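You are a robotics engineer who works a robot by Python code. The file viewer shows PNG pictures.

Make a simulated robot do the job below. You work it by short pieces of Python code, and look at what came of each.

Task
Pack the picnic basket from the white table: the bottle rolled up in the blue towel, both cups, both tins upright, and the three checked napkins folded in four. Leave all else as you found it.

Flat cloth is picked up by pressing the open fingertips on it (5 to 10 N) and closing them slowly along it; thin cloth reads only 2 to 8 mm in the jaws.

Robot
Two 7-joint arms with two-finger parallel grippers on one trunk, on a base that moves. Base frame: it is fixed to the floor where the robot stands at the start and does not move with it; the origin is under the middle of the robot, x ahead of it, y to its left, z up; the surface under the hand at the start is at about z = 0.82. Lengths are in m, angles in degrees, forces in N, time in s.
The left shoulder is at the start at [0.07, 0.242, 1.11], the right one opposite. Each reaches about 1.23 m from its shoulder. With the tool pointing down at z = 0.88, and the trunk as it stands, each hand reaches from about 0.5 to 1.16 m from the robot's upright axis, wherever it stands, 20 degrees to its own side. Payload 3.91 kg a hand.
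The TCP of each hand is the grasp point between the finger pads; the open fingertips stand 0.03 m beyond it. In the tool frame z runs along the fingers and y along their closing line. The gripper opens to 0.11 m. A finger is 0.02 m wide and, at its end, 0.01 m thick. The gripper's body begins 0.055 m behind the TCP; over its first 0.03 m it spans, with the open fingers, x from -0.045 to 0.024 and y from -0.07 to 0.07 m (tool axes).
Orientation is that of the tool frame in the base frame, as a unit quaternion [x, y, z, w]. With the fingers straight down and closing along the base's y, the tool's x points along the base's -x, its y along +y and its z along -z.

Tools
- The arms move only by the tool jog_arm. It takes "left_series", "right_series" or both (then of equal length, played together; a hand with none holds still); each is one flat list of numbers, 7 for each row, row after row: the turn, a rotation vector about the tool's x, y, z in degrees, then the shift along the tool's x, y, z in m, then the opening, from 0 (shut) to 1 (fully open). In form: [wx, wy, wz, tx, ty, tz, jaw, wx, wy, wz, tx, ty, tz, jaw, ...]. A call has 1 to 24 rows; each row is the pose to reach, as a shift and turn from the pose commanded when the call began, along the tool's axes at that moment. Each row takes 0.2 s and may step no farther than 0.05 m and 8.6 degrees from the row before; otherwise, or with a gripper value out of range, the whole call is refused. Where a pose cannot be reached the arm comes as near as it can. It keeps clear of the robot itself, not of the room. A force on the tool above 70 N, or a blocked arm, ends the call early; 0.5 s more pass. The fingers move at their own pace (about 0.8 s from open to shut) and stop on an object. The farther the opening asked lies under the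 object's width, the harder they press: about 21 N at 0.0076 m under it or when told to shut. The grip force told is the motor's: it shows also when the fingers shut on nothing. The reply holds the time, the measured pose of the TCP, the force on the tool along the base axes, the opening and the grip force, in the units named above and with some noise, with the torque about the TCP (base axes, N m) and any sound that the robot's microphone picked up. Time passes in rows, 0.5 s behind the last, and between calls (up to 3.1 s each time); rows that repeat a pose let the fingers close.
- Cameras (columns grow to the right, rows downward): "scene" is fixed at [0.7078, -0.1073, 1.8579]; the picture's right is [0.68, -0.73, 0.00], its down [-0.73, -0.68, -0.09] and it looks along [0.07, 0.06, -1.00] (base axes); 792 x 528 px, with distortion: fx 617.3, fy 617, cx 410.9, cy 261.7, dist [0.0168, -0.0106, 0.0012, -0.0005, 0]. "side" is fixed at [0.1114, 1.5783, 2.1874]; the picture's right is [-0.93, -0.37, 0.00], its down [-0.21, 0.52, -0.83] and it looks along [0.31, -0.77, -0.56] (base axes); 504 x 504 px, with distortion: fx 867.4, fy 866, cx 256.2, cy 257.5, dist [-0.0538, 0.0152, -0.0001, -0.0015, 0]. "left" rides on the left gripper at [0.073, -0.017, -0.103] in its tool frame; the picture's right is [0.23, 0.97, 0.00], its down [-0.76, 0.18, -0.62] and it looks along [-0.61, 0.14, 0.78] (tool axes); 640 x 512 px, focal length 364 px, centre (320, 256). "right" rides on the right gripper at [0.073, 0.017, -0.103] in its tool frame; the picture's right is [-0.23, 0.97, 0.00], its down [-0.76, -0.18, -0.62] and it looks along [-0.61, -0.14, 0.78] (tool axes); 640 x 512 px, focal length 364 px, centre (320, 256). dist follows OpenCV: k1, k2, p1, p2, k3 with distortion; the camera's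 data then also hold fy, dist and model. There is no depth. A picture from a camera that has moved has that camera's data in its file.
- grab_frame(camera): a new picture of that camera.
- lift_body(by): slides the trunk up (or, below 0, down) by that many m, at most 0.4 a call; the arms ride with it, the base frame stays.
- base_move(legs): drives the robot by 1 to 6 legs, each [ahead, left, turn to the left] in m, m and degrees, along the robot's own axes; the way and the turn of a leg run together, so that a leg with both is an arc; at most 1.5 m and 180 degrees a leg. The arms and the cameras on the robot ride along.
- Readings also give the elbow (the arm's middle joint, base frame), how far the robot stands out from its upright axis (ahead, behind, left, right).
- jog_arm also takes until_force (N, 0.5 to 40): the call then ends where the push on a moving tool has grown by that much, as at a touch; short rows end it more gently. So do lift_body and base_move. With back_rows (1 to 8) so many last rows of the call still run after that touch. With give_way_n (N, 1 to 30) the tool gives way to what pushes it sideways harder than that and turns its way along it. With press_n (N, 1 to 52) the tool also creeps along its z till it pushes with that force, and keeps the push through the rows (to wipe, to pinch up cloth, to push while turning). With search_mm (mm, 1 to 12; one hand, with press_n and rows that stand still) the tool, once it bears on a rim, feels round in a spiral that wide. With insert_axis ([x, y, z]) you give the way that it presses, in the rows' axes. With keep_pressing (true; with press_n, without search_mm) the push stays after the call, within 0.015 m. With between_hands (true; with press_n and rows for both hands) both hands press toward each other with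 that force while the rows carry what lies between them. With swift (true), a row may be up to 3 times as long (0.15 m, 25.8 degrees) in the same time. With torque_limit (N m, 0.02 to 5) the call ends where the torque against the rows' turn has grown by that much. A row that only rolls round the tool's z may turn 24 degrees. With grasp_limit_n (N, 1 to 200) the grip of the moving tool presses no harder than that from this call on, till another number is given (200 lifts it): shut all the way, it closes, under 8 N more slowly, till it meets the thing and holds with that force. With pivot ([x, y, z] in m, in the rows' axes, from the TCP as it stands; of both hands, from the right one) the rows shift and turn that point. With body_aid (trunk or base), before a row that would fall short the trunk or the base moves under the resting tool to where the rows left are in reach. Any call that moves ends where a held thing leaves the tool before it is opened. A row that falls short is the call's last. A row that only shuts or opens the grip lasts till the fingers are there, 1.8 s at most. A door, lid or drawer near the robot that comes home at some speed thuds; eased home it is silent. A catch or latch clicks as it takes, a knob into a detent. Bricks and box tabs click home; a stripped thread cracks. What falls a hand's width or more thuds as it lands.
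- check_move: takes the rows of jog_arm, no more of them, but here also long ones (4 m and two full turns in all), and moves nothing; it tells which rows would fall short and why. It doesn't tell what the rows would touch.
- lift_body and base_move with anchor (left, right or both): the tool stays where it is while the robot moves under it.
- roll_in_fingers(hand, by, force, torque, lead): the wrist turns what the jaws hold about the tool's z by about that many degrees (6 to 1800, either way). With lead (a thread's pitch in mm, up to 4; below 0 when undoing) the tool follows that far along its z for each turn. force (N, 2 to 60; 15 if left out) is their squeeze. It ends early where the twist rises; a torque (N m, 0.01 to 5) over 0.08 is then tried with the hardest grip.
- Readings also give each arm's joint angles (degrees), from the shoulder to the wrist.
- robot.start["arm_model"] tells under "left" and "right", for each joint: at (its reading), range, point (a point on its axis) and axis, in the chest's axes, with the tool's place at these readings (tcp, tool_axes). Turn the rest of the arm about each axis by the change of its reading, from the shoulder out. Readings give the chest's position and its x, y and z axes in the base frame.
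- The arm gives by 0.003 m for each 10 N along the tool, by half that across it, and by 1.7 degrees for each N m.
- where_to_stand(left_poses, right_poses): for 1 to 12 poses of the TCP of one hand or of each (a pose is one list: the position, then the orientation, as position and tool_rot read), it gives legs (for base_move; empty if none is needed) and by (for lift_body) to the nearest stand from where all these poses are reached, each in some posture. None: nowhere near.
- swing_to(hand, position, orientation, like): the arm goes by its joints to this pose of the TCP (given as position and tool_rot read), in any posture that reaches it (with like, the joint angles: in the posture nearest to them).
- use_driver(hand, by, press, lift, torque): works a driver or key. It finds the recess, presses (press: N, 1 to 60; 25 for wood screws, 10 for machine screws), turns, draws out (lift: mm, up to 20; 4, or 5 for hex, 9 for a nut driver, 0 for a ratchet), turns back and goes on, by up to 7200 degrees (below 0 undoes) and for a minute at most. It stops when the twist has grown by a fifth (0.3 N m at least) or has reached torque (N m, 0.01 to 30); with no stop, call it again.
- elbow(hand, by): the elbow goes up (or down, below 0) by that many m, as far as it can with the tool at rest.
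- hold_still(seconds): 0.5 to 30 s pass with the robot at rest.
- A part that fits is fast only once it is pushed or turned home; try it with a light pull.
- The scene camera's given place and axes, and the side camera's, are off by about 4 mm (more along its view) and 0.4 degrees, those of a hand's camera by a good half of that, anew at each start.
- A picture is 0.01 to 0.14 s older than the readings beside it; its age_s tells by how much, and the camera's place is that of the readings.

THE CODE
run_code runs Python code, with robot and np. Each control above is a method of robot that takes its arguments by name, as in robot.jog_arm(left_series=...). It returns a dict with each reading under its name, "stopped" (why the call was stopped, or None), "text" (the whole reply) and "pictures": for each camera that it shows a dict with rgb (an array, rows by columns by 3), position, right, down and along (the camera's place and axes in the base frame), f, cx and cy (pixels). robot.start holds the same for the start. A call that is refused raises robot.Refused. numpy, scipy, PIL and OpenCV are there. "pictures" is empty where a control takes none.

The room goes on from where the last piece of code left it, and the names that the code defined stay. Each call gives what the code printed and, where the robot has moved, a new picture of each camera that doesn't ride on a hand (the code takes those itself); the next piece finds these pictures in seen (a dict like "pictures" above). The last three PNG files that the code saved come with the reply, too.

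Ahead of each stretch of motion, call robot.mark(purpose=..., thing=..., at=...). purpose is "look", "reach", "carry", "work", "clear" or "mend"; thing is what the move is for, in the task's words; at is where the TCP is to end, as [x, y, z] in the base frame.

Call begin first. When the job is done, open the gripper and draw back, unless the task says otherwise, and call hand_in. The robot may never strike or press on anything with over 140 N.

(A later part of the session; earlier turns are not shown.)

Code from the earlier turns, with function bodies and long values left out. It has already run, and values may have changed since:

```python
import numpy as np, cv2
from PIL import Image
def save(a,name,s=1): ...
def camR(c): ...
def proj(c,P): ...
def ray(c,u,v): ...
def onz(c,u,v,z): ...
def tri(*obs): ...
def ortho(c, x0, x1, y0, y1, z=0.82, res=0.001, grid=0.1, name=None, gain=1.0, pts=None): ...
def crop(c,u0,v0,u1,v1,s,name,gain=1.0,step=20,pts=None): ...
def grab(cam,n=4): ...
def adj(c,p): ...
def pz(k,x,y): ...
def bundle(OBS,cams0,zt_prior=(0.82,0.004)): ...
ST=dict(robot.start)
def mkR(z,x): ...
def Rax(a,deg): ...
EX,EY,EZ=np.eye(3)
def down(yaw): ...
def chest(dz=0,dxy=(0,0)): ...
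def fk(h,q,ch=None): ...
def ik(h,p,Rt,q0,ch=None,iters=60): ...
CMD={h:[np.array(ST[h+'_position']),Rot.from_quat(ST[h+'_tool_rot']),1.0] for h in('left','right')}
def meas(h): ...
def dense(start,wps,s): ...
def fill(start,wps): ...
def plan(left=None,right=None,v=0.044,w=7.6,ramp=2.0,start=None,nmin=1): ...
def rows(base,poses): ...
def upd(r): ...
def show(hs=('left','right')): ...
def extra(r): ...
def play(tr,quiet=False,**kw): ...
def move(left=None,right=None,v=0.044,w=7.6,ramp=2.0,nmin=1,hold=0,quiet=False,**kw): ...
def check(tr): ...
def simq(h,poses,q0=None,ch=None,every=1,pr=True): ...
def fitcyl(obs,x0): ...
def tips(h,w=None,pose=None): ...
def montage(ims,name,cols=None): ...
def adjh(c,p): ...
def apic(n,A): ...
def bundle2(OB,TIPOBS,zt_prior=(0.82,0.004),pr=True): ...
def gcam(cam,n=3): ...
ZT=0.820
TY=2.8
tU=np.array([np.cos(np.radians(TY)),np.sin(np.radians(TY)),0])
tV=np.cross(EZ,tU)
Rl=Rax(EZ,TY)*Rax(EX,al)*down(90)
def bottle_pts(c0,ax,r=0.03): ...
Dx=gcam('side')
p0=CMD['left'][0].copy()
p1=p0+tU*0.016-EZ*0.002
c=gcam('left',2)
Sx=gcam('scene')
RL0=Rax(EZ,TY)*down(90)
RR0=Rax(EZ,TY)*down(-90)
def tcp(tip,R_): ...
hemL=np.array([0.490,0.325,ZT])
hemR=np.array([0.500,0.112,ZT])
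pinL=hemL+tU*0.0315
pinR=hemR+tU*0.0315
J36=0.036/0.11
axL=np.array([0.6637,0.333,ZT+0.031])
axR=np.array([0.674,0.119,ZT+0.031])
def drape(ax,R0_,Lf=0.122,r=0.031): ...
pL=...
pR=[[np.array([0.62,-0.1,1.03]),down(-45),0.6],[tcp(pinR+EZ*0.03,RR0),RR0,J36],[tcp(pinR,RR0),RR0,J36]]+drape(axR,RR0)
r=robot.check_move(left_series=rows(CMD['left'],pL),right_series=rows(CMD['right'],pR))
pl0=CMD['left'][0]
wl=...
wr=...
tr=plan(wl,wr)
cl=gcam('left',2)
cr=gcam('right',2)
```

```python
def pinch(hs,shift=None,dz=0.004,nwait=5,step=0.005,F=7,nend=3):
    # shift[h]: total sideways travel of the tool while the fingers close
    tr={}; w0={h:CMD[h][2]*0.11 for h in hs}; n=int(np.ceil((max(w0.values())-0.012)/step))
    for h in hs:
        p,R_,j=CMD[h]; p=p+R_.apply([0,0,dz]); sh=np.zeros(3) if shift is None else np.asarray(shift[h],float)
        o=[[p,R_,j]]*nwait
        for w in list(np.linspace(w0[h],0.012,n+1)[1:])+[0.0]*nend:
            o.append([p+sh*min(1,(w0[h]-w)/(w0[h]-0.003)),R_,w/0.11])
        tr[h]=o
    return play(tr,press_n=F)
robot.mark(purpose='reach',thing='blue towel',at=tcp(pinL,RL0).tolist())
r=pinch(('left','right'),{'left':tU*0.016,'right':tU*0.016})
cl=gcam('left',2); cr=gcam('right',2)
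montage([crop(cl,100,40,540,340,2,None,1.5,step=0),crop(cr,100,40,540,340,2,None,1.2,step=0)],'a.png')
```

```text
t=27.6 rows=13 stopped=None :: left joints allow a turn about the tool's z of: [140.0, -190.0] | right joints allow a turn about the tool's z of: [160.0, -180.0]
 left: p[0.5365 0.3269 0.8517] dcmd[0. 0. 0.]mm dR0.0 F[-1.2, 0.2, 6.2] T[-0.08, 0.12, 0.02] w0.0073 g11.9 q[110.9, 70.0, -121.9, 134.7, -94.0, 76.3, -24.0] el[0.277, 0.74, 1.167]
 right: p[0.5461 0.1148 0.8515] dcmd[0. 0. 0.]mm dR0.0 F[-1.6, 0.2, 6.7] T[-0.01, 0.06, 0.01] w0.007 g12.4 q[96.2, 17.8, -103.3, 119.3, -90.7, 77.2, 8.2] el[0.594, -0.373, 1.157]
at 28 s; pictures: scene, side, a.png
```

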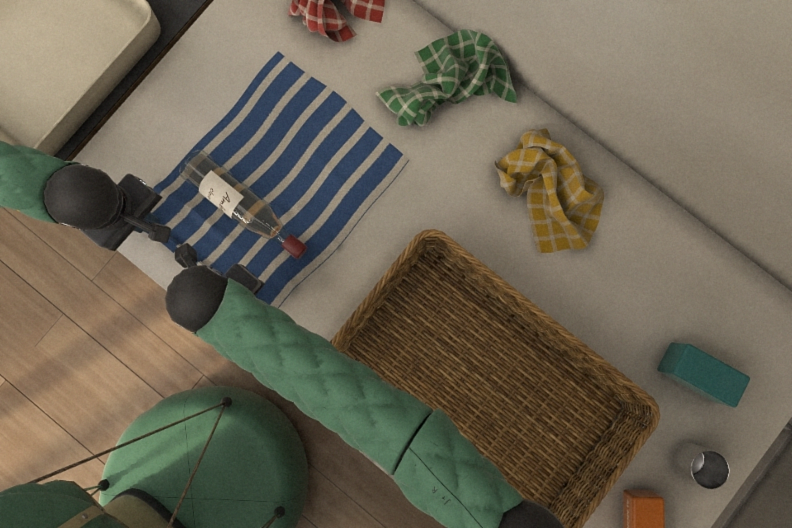

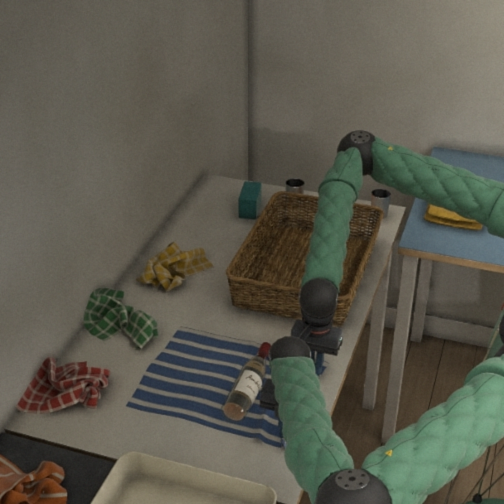

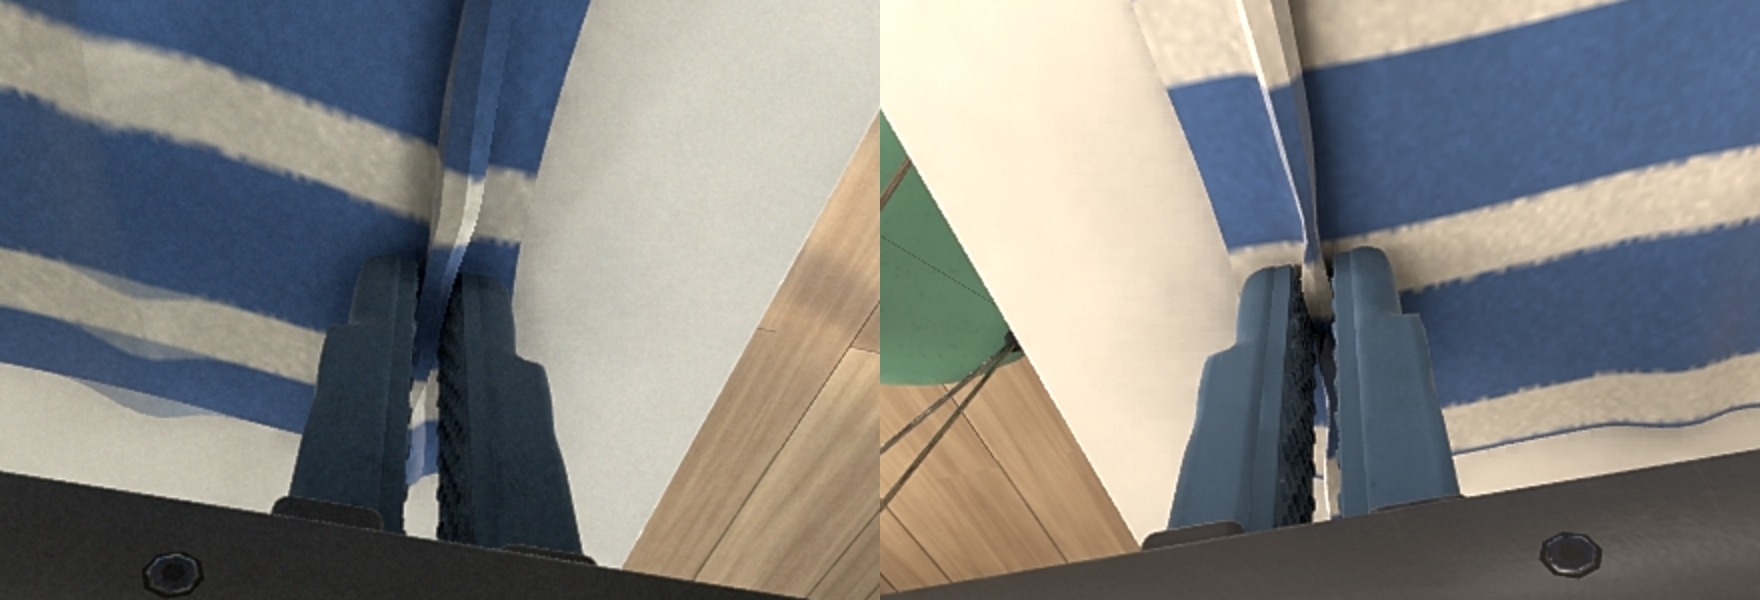

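```python
wl=drape(axL,RL0,0.123); wr=drape(axR,RR0,0.123)
for w_ in wl: print(w_[0]+w_[1].apply([0,0,0.03]))
tr=plan(wl,wr,v=0.025,w=5,ramp=2.5)
robot.mark(purpose='work',thing='blue towel',at=wl[-1][0].tolist())
play(tr)
def look(hands=True,box=(0.42,1.0,-0.02,0.56),side=(110,290,350,470),z=0.83):
    global Sx,Dx,cl,cr
    Sx=gcam('scene',2); Dx=gcam('side',2)
    a=ortho(Sx,*box,z=z,res=(box[1]-box[0])/900,grid=0.05,gain=1.3); b=crop(Dx,*side,4,None,1.4,step=0)
    montage([a,b],'a.png')
    if hands:
        cl=gcam('left',1); cr=gcam('right',1)
        montage([Image.fromarray(np.clip(k['rgb'][:400]*g_,0,255).astype(np.uint8)).resize((960,600),Image.BICUBIC) for k,g_ in((cl,1.4),(cr,1.05))],'b.png')
look()
```

```text
[0.5506 0.3275 0.8592]
[0.5803 0.3289 0.9023]
[0.6327 0.3315 0.9223]
[0.6719 0.3334 0.909 ]
[0.6853 0.3341 0.8889]
[0.686  0.3341 0.8785]
t=31.5 rows=16 stopped=None :: left joints allow a turn about the tool's z of: [130.0, -230.0] | right joints allow a turn about the tool's z of: [230.0, -150.0]
 left: p[0.7054 0.3356 0.9008] dcmd[ 0.1442  0.5676 -0.7236]mm dR0.3 F[0.4, 0.2, 0.7] T[-0.04, -0.01, 0.07] w0.0027 g2.3 q[106.4, 49.6, -118.8, 95.8, -53.7, 101.7, -46.4] el[0.435, 0.633, 1.197]
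 right: p[0.7157 0.1207 0.8992] dcmd[ 0.1442 -0.3324 -2.3236]mm dR0.3 F[0.7, 0.3, 1.0] T[0.01, 0.05, -0.05] w0.0065 g12.0 q[89.4, 12.6, -94.9, 80.8, -54.1, 101.0, -22.5] el[0.606, -0.324, 1.1]
at 32 s; pictures: scene, side, a.png, b.png
```

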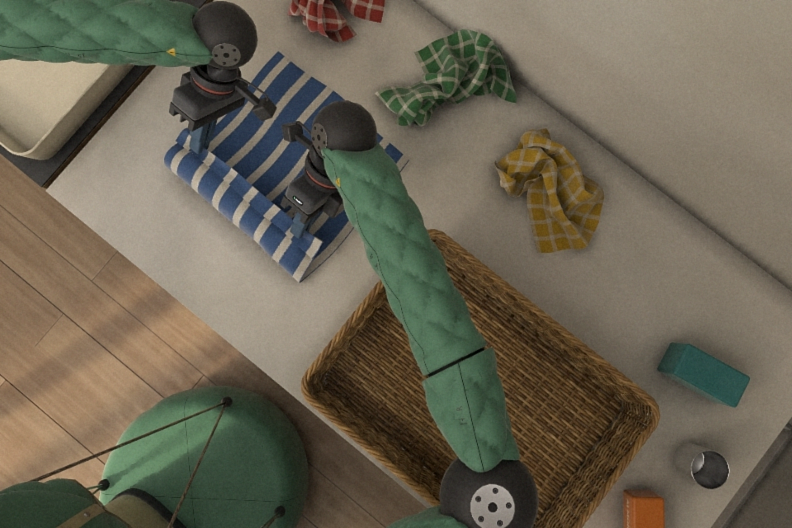

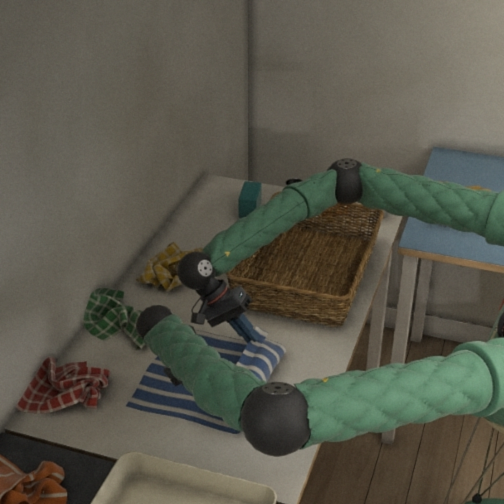

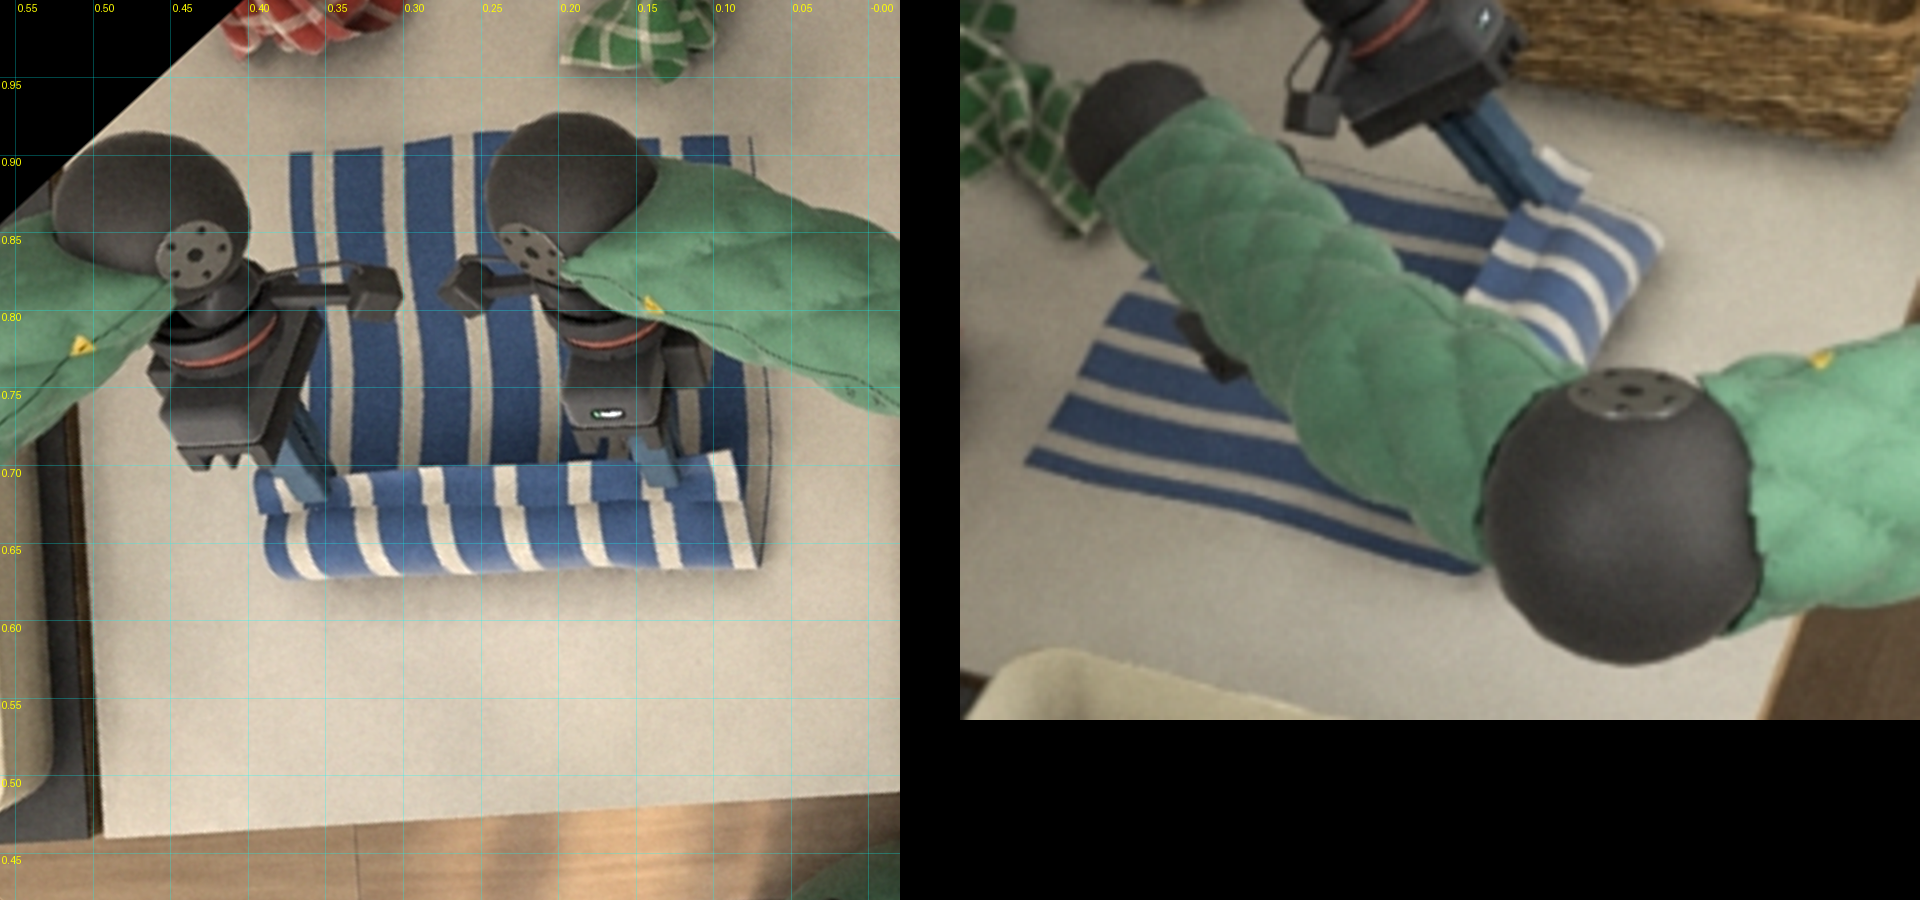

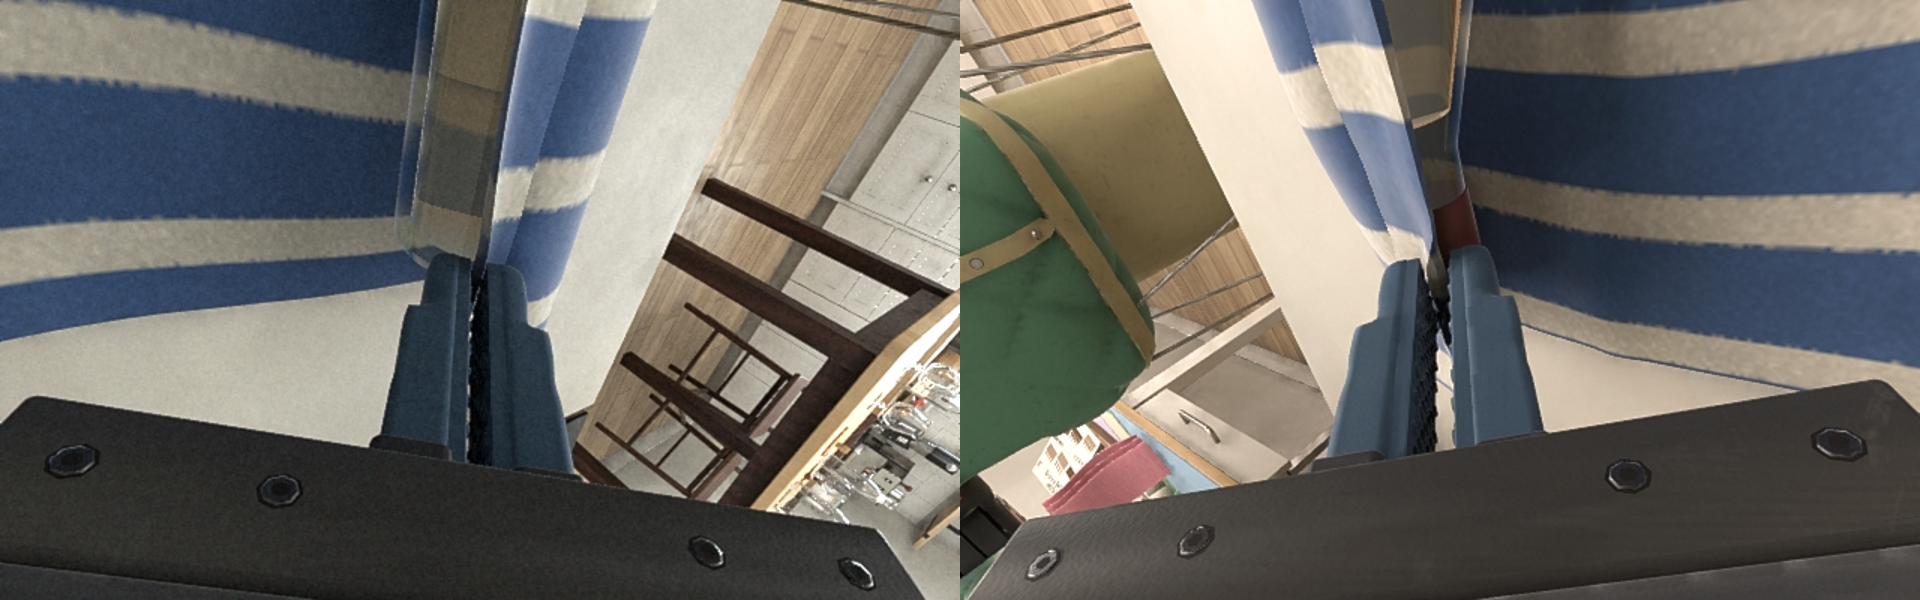

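```python
def tipof(h): return CMD[h][0]+CMD[h][1].apply([0,0,0.03])
W={}
for h,R0_ in(('left',RL0),('right',RR0)):
    t0=tipof(h); R40=CMD[h][1]; tang=Rax(tV,40).apply(tU)
    W[h]=[(tcp(t0+tang*0.008+tU*0.002,R40),R40,0.18),(tcp(t0+tang*0.016+tU*0.022,R40),R40,0.28)]
W['left']+=[(tcp(np.array([0.715,0.32,0.905]),Rax(tV,28)*RL0),Rax(tV,28)*RL0,0.5),(tcp(np.array([0.672,0.29,0.915]),RL0),RL0,0.72)]
W['right']+=[(tcp(np.array([0.73,0.09,0.93]),Rax(tV,28)*RR0),Rax(tV,28)*RR0,0.4),(np.array([0.72,-0.06,1.04]),down(-55),0.6)]
tr=plan(W['left'],W['right'],v=0.02,w=5,ramp=2)
tr1=plan(W['left'][:2],W['right'][:2],v=0.008,w=5,ramp=1)
tr2=plan(W['left'][2:],W['right'][2:],start={h:tr1[h][-1] for h in tr1},ramp=2)
tr={h:tr1[h]+tr2[h] for h in tr1}; check(tr)
robot.mark(purpose='clear',thing='blue towel',at=W['left'][-1][0].tolist())
play(tr); look()
```

```text
16 rows; every row is in reach
t=35.4 rows=16 stopped=None :: left joints allow a turn about the tool's z of: [140.0, -200.0] | right joints allow a turn about the tool's z of: [230.0, -120.0]
 left: p[0.6723 0.2912 0.9434] dcmd[ 0.3  1.2 -1.6]mm dR0.4 F[0.3, 0.6, 0.0] T[-0.06, 0.04, 0.02] w0.0791 g0.1 q[114.7, 58.0, -116.2, 118.9, -81.7, 79.1, -29.7] el[0.363, 0.6831, 1.226]
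 right: p[ 0.7203 -0.0603  1.0375] dcmd[ 0.3 -0.3 -2.5]mm dR0.1 F[-0.2, 0.2, -0.1] T[-0.03, -0.03, 0.0] w0.0649 g0.1 q[102.4, 35.4, -91.5, 107.6, -79.3, 92.1, -52.7] el[0.522, -0.526, 1.207]
at 35 s; pictures: scene, side, a.png, b.png
```

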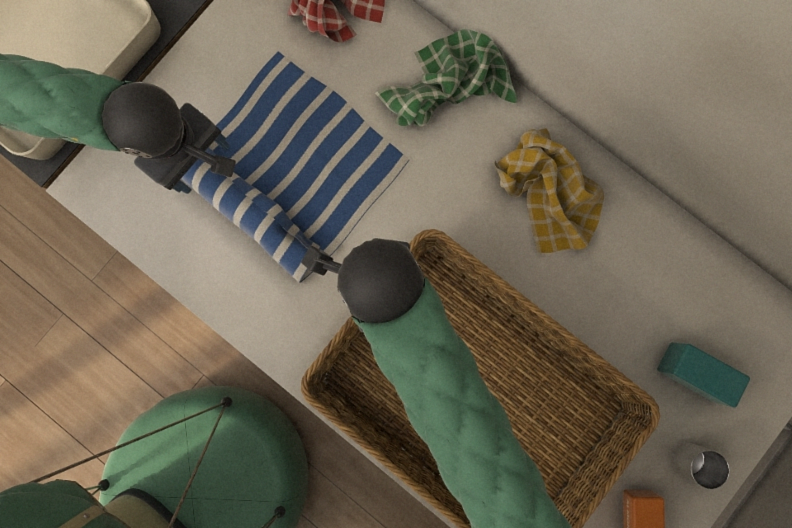

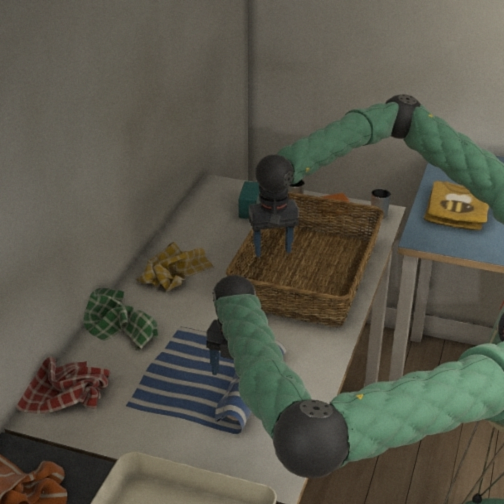

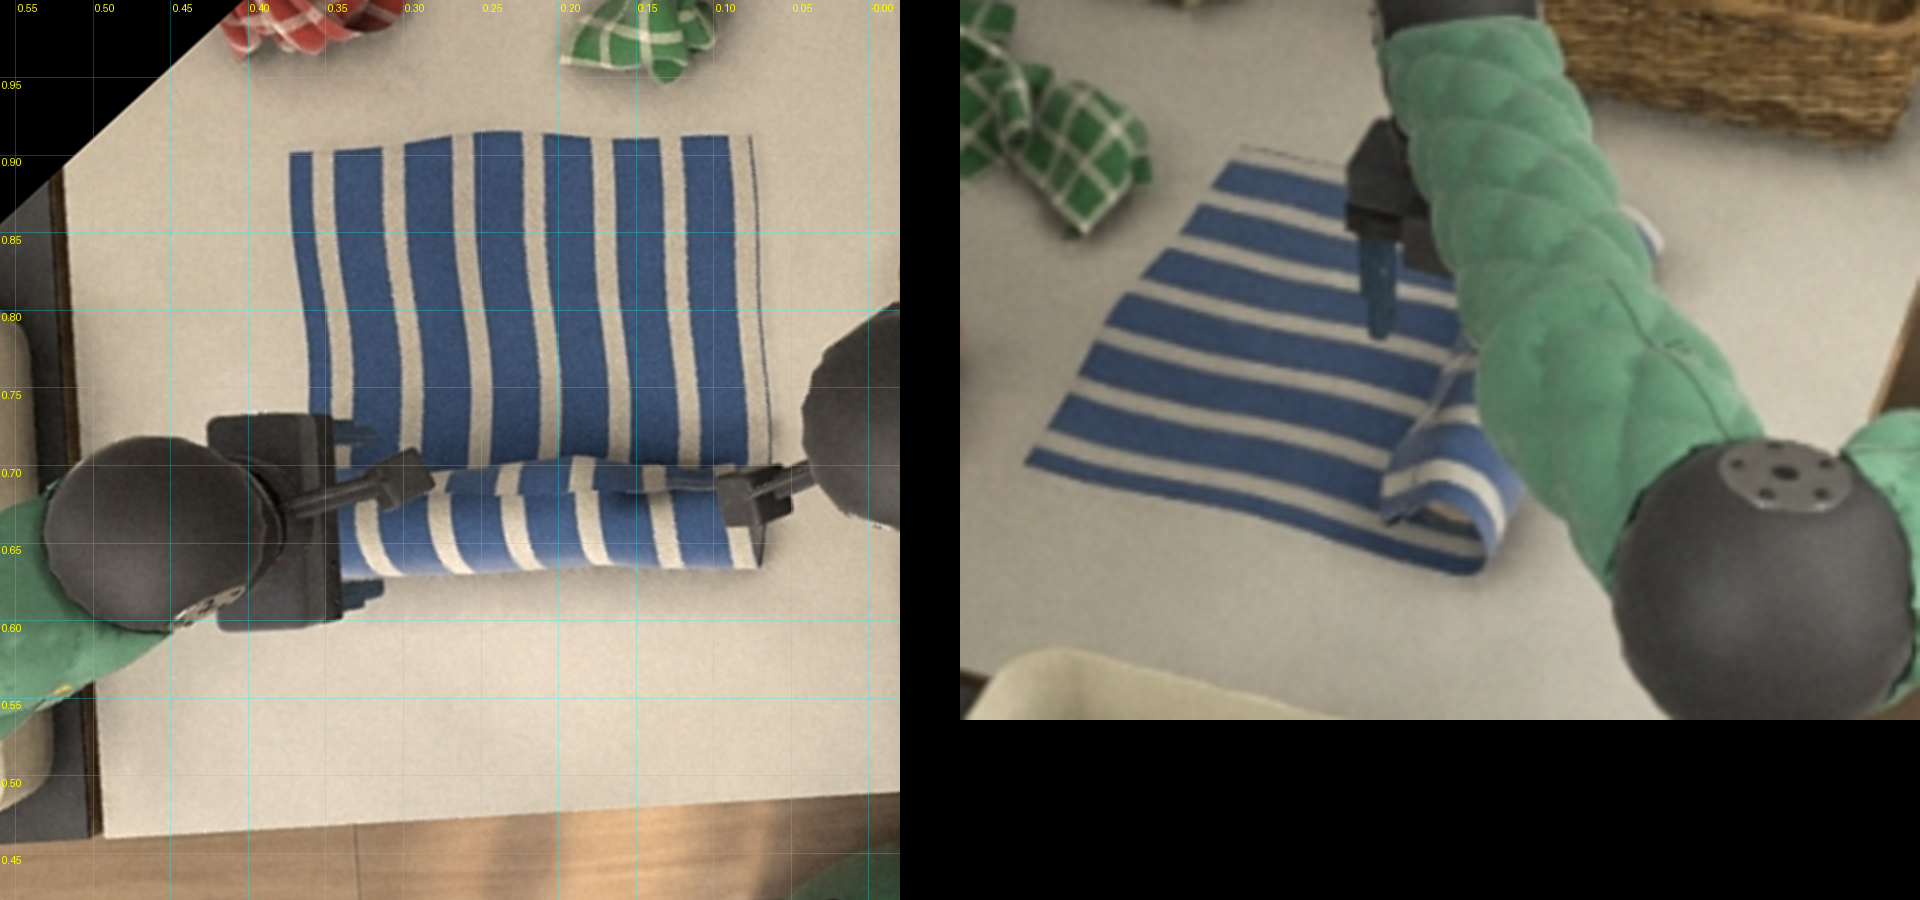

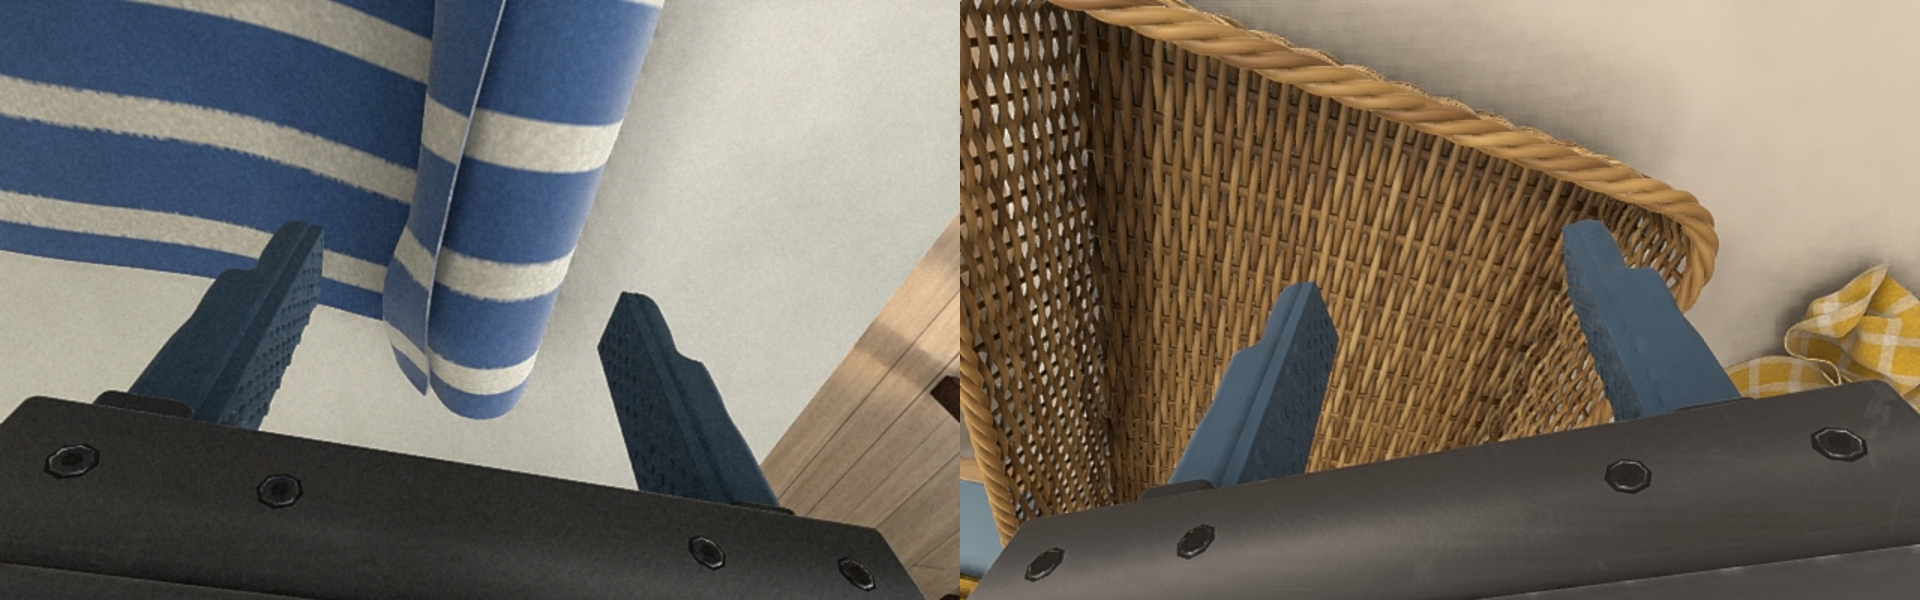

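```python
def rpose(A,phi,delta,wd,lat=0.0):
    # fingertips reach delta beyond the roll's axis A; tool tilted by phi (top forward)
    R_=Rax(tV,phi)*RL0; zt_=R_.apply([0,0,1]); fw=Rax(tV,phi).apply(tU)
    return [tcp(A+zt_*delta+fw*lat,R_),R_,wd/0.11]
def rollrows(A,p0,p1,r,delta,dz=0.0,wd=0.045):
    n=int(np.ceil(abs(p1-p0)/7.5+1.5)); k=np.arange(n)+.5; vel=np.minimum(1,np.minimum(k,n-k)/1.5); u=np.cumsum(vel)/vel.sum()
    return [rpose(A+tU*r*np.radians((p1-p0)*s)+EZ*dz*s,p0+(p1-p0)*s,delta,wd) for s in u], A+tU*r*np.radians(p1-p0)+EZ*dz
A=np.array([0.6678,0.247,0.850]); dl=-0.004
tr=plan(left=[rpose(A+tV*0.01,-25,-0.04,0.086,0.004),rpose(A,-39,-0.02,0.086,0.006),rpose(A,-39,dl,0.082,0.007)],v=0.02,ramp=1.5)
tr['left']+=[rpose(A,-39,dl,0.072,0.003),rpose(A,-39,dl,0.062,0.001),rpose(A,-39,dl,0.045,0.001),rpose(A,-39,dl,0.045,0.001)]
check(tr)
robot.mark(purpose='reach',thing='bottle in the blue towel',at=tr['left'][-1][0].tolist())
play(tr); look()
```

```text
12 rows; every row is in reach
t=38.4 rows=12 stopped=None :: left joints allow a turn about the tool's z of: [190.0, -180.0]
 left: p[0.6468 0.2463 0.8774] dcmd[-0.4049  0.3073  0.3477]mm dR0.6 F[-0.8, 0.0, 5.6] T[-0.05, 0.0, -0.02] w0.0583 g20.9 q[107.8, 59.2, -121.5, 136.7, -137.8, 69.4, 3.5] el[0.366, 0.691, 1.184]
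at 40 s; pictures: scene, side, a.png, b.png
```

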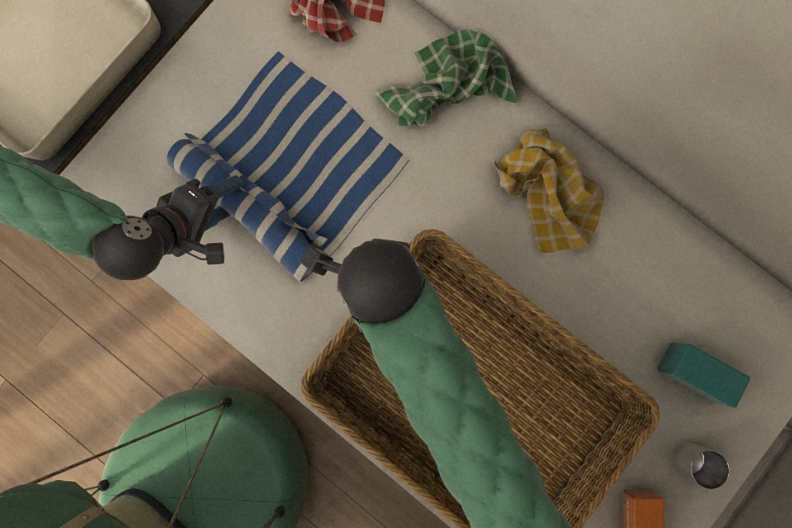

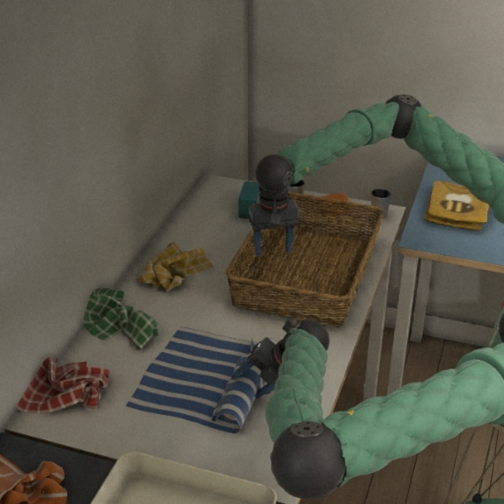

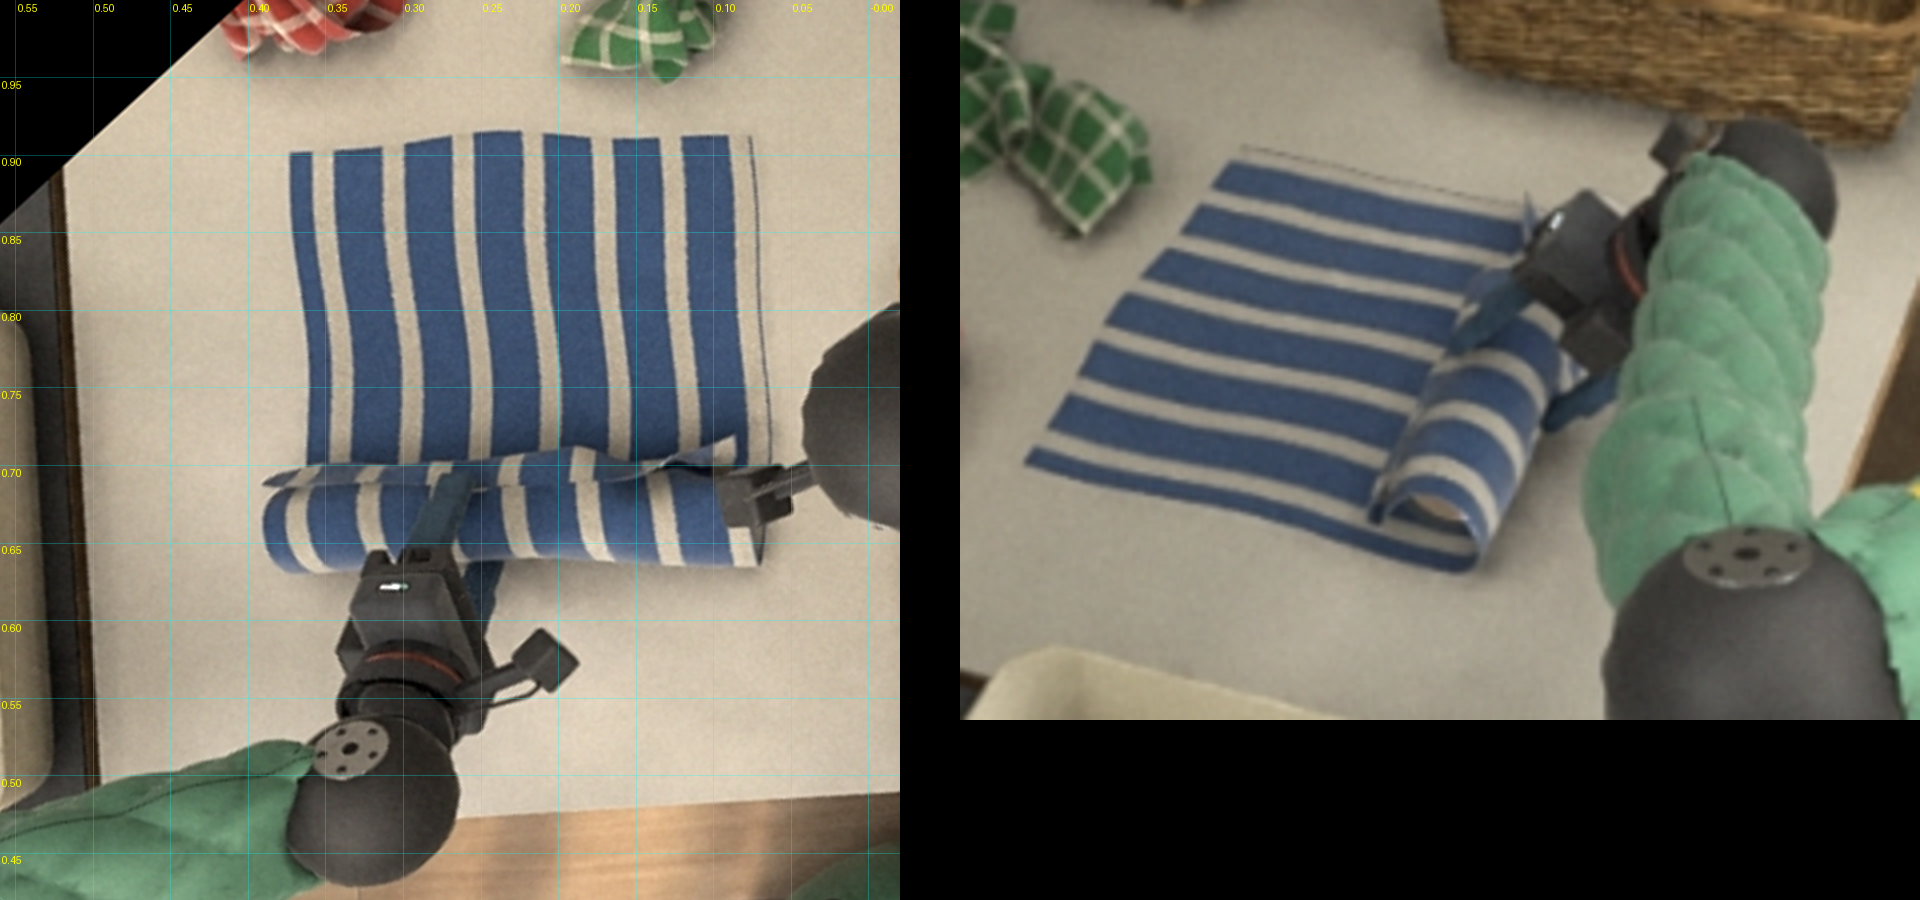

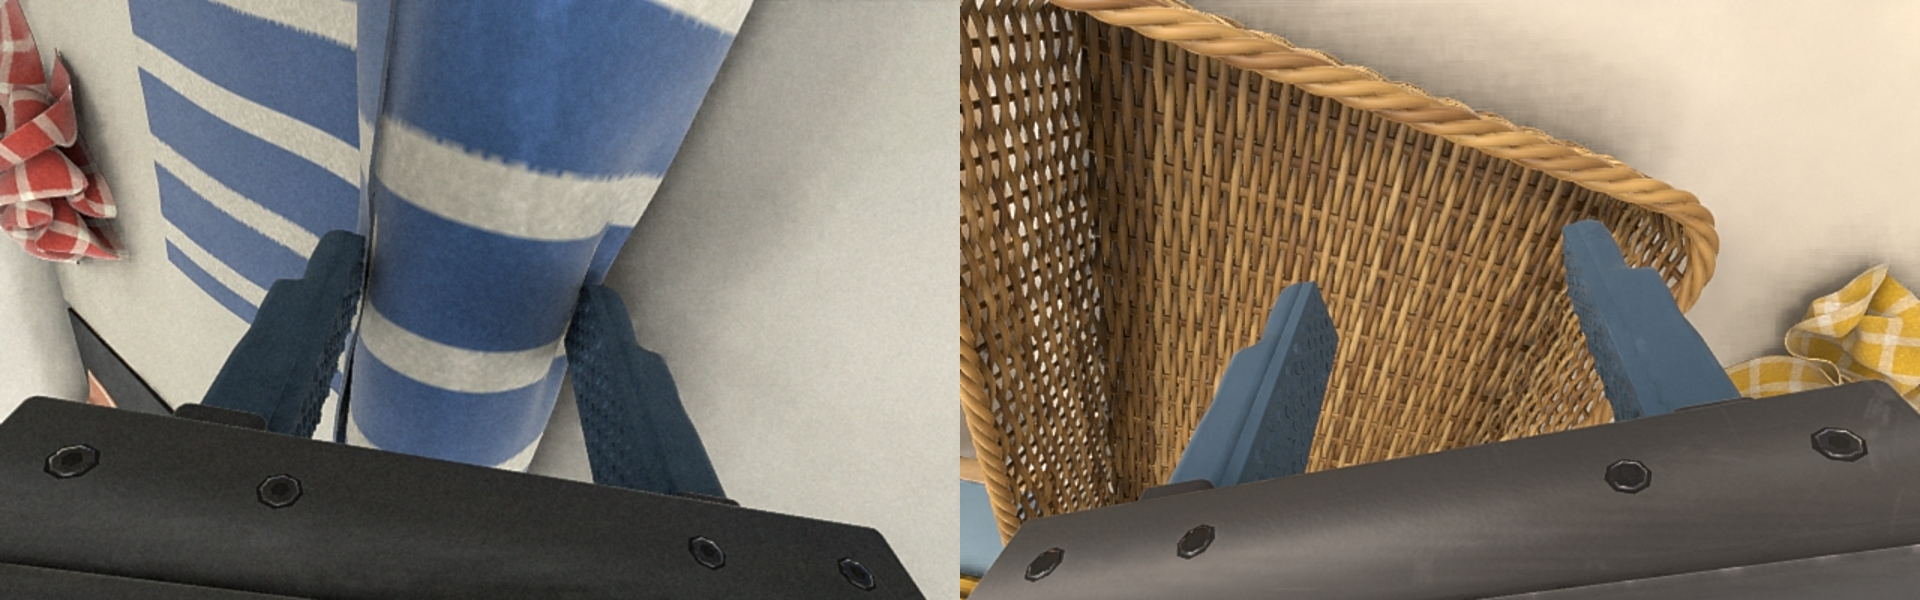

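```python
rw,A1=rollrows(A+tU*0.0008+EZ*0.0006,-39,40,0.030,dl)
tr={'left':rw}; check(tr)
robot.mark(purpose='work',thing='bottle in the blue towel',at=rw[-1][0].tolist())
play(tr); look(); print(A1)
```

```text
13 rows; every row is in reach
t=43.6 rows=13 stopped=None :: left joints allow a turn about the tool's z of: [130.0, -230.0]
 left: p[0.7344 0.2502 0.8799] dcmd[2.6573 0.0727 3.2545]mm dR0.5 F[2.1, 1.6, 10.2] T[-0.05, 0.14, 0.13] w0.0558 g20.4 q[103.1, 41.2, -117.6, 91.4, -50.7, 98.2, -43.7] el[0.491, 0.574, 1.19]
[0.7099 0.2491 0.8506]
at 45 s; pictures: scene, side, a.png, b.png
```

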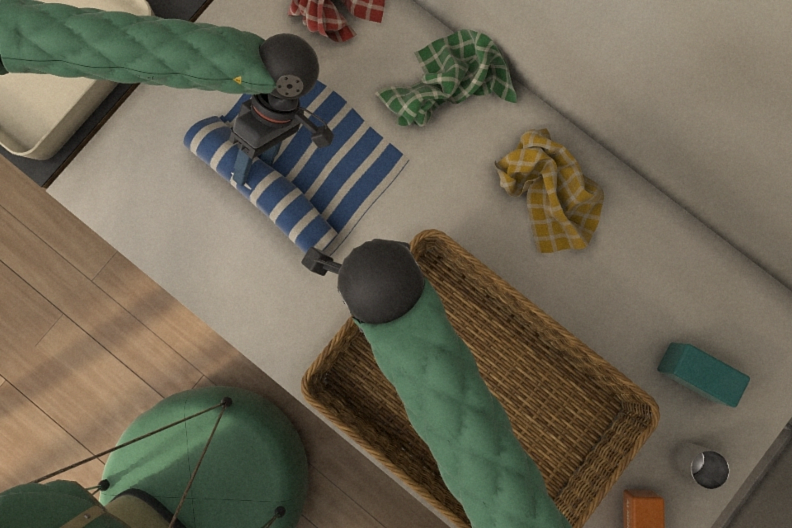

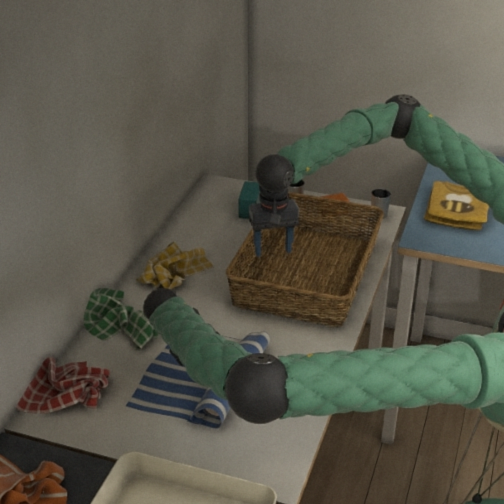

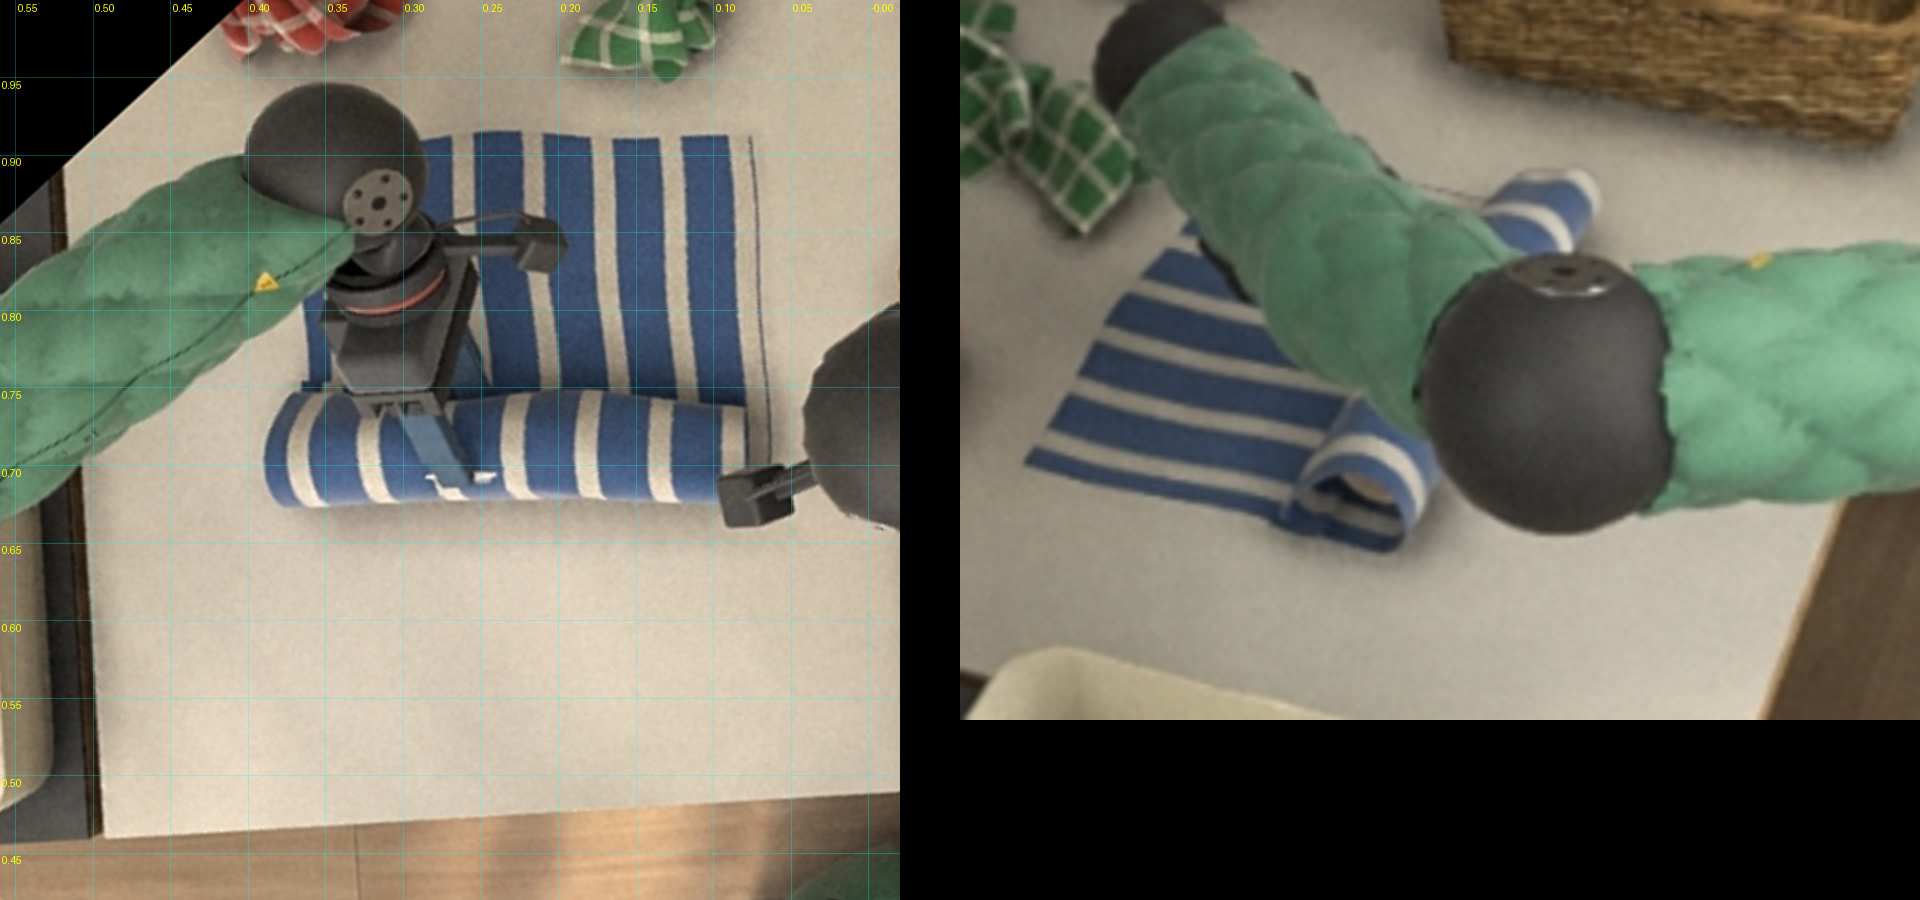

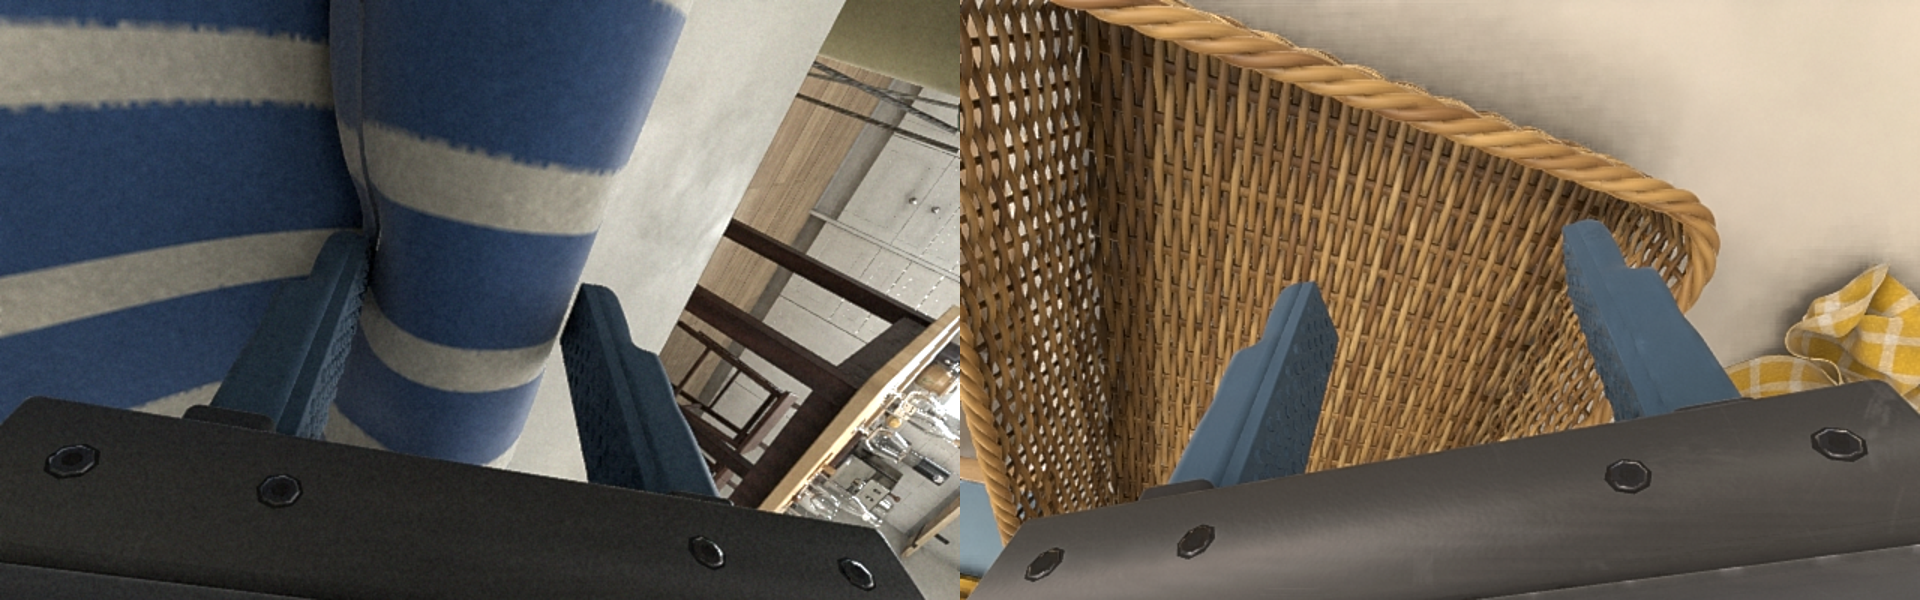

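```python
def regrip(A,pa,pb,dl,wg=0.062,release=True):
    # open at tilt pa, swing back round the roll to pb, and close
    o=[]
    if release: o=[rpose(A,pa,dl,wg+0.003,-0.001),rpose(A,pa,dl-0.003,wg+0.011,-0.003)]
    st={'left':o[-1] if o else CMD['left']}
    t=plan(left=[rpose(A,pa-0.2*(pa-pb),-0.018,wg+0.022,-0.003),rpose(A,pb+0.2*(pa-pb),-0.018,wg+0.022,0.003),rpose(A,pb,dl,wg+0.013,0.003)],start=st,v=0.03,w=8.0,ramp=1.2)
    o+=t['left']+[rpose(A,pb,dl,wg+0.002,0.001),rpose(A,pb,dl,0.04),rpose(A,pb,dl,0.04),rpose(A,pb,dl,0.04)]
    return o
A=np.array([0.711,0.249,0.852]); dl=-0.003
tr={'left':regrip(A,40,-39,dl)}; check(tr)
robot.mark(purpose='work',thing='bottle in the blue towel',at=tr['left'][-1][0].tolist())
play(tr,grasp_limit_n=9)
if 0.052<ST['left_width']<0.07:
    rw,A1=rollrows(A,-39,40,0.031,dl,dz=0.001,wd=0.04)
    robot.mark(purpose='work',thing='bottle in the blue towel',at=rw[-1][0].tolist())
    play({'left':rw}); print(A1)
look()
```

```text
18 rows; every row is in reach
t=51.4 rows=18 stopped=None :: left joints allow a turn about the tool's z of: [180.0, -190.0]
 left: p[0.6906 0.2484 0.8772] dcmd[ 0.3428  0.4145 -0.4458]mm dR0.3 F[0.1, 0.3, 2.3] T[-0.02, 0.04, -0.08] w0.0581 g8.6 q[109.5, 56.7, -123.0, 131.3, -135.4, 65.5, 1.5] el[0.381, 0.678, 1.198]
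t=54.6 rows=13 stopped=None :: left joints allow a turn about the tool's z of: [130.0, -230.0]
 left: p[0.7763 0.2522 0.8799] dcmd[1.4212 0.0758 1.6205]mm dR0.6 F[2.1, 0.4, 3.1] T[-0.06, -0.01, 0.04] w0.0576 g8.2 q[103.0, 37.9, -118.7, 84.6, -50.2, 99.3, -47.5] el[0.509, 0.549, 1.193]
[0.7537 0.2511 0.853 ]
at 56 s; pictures: scene, side, a.png, b.png
```

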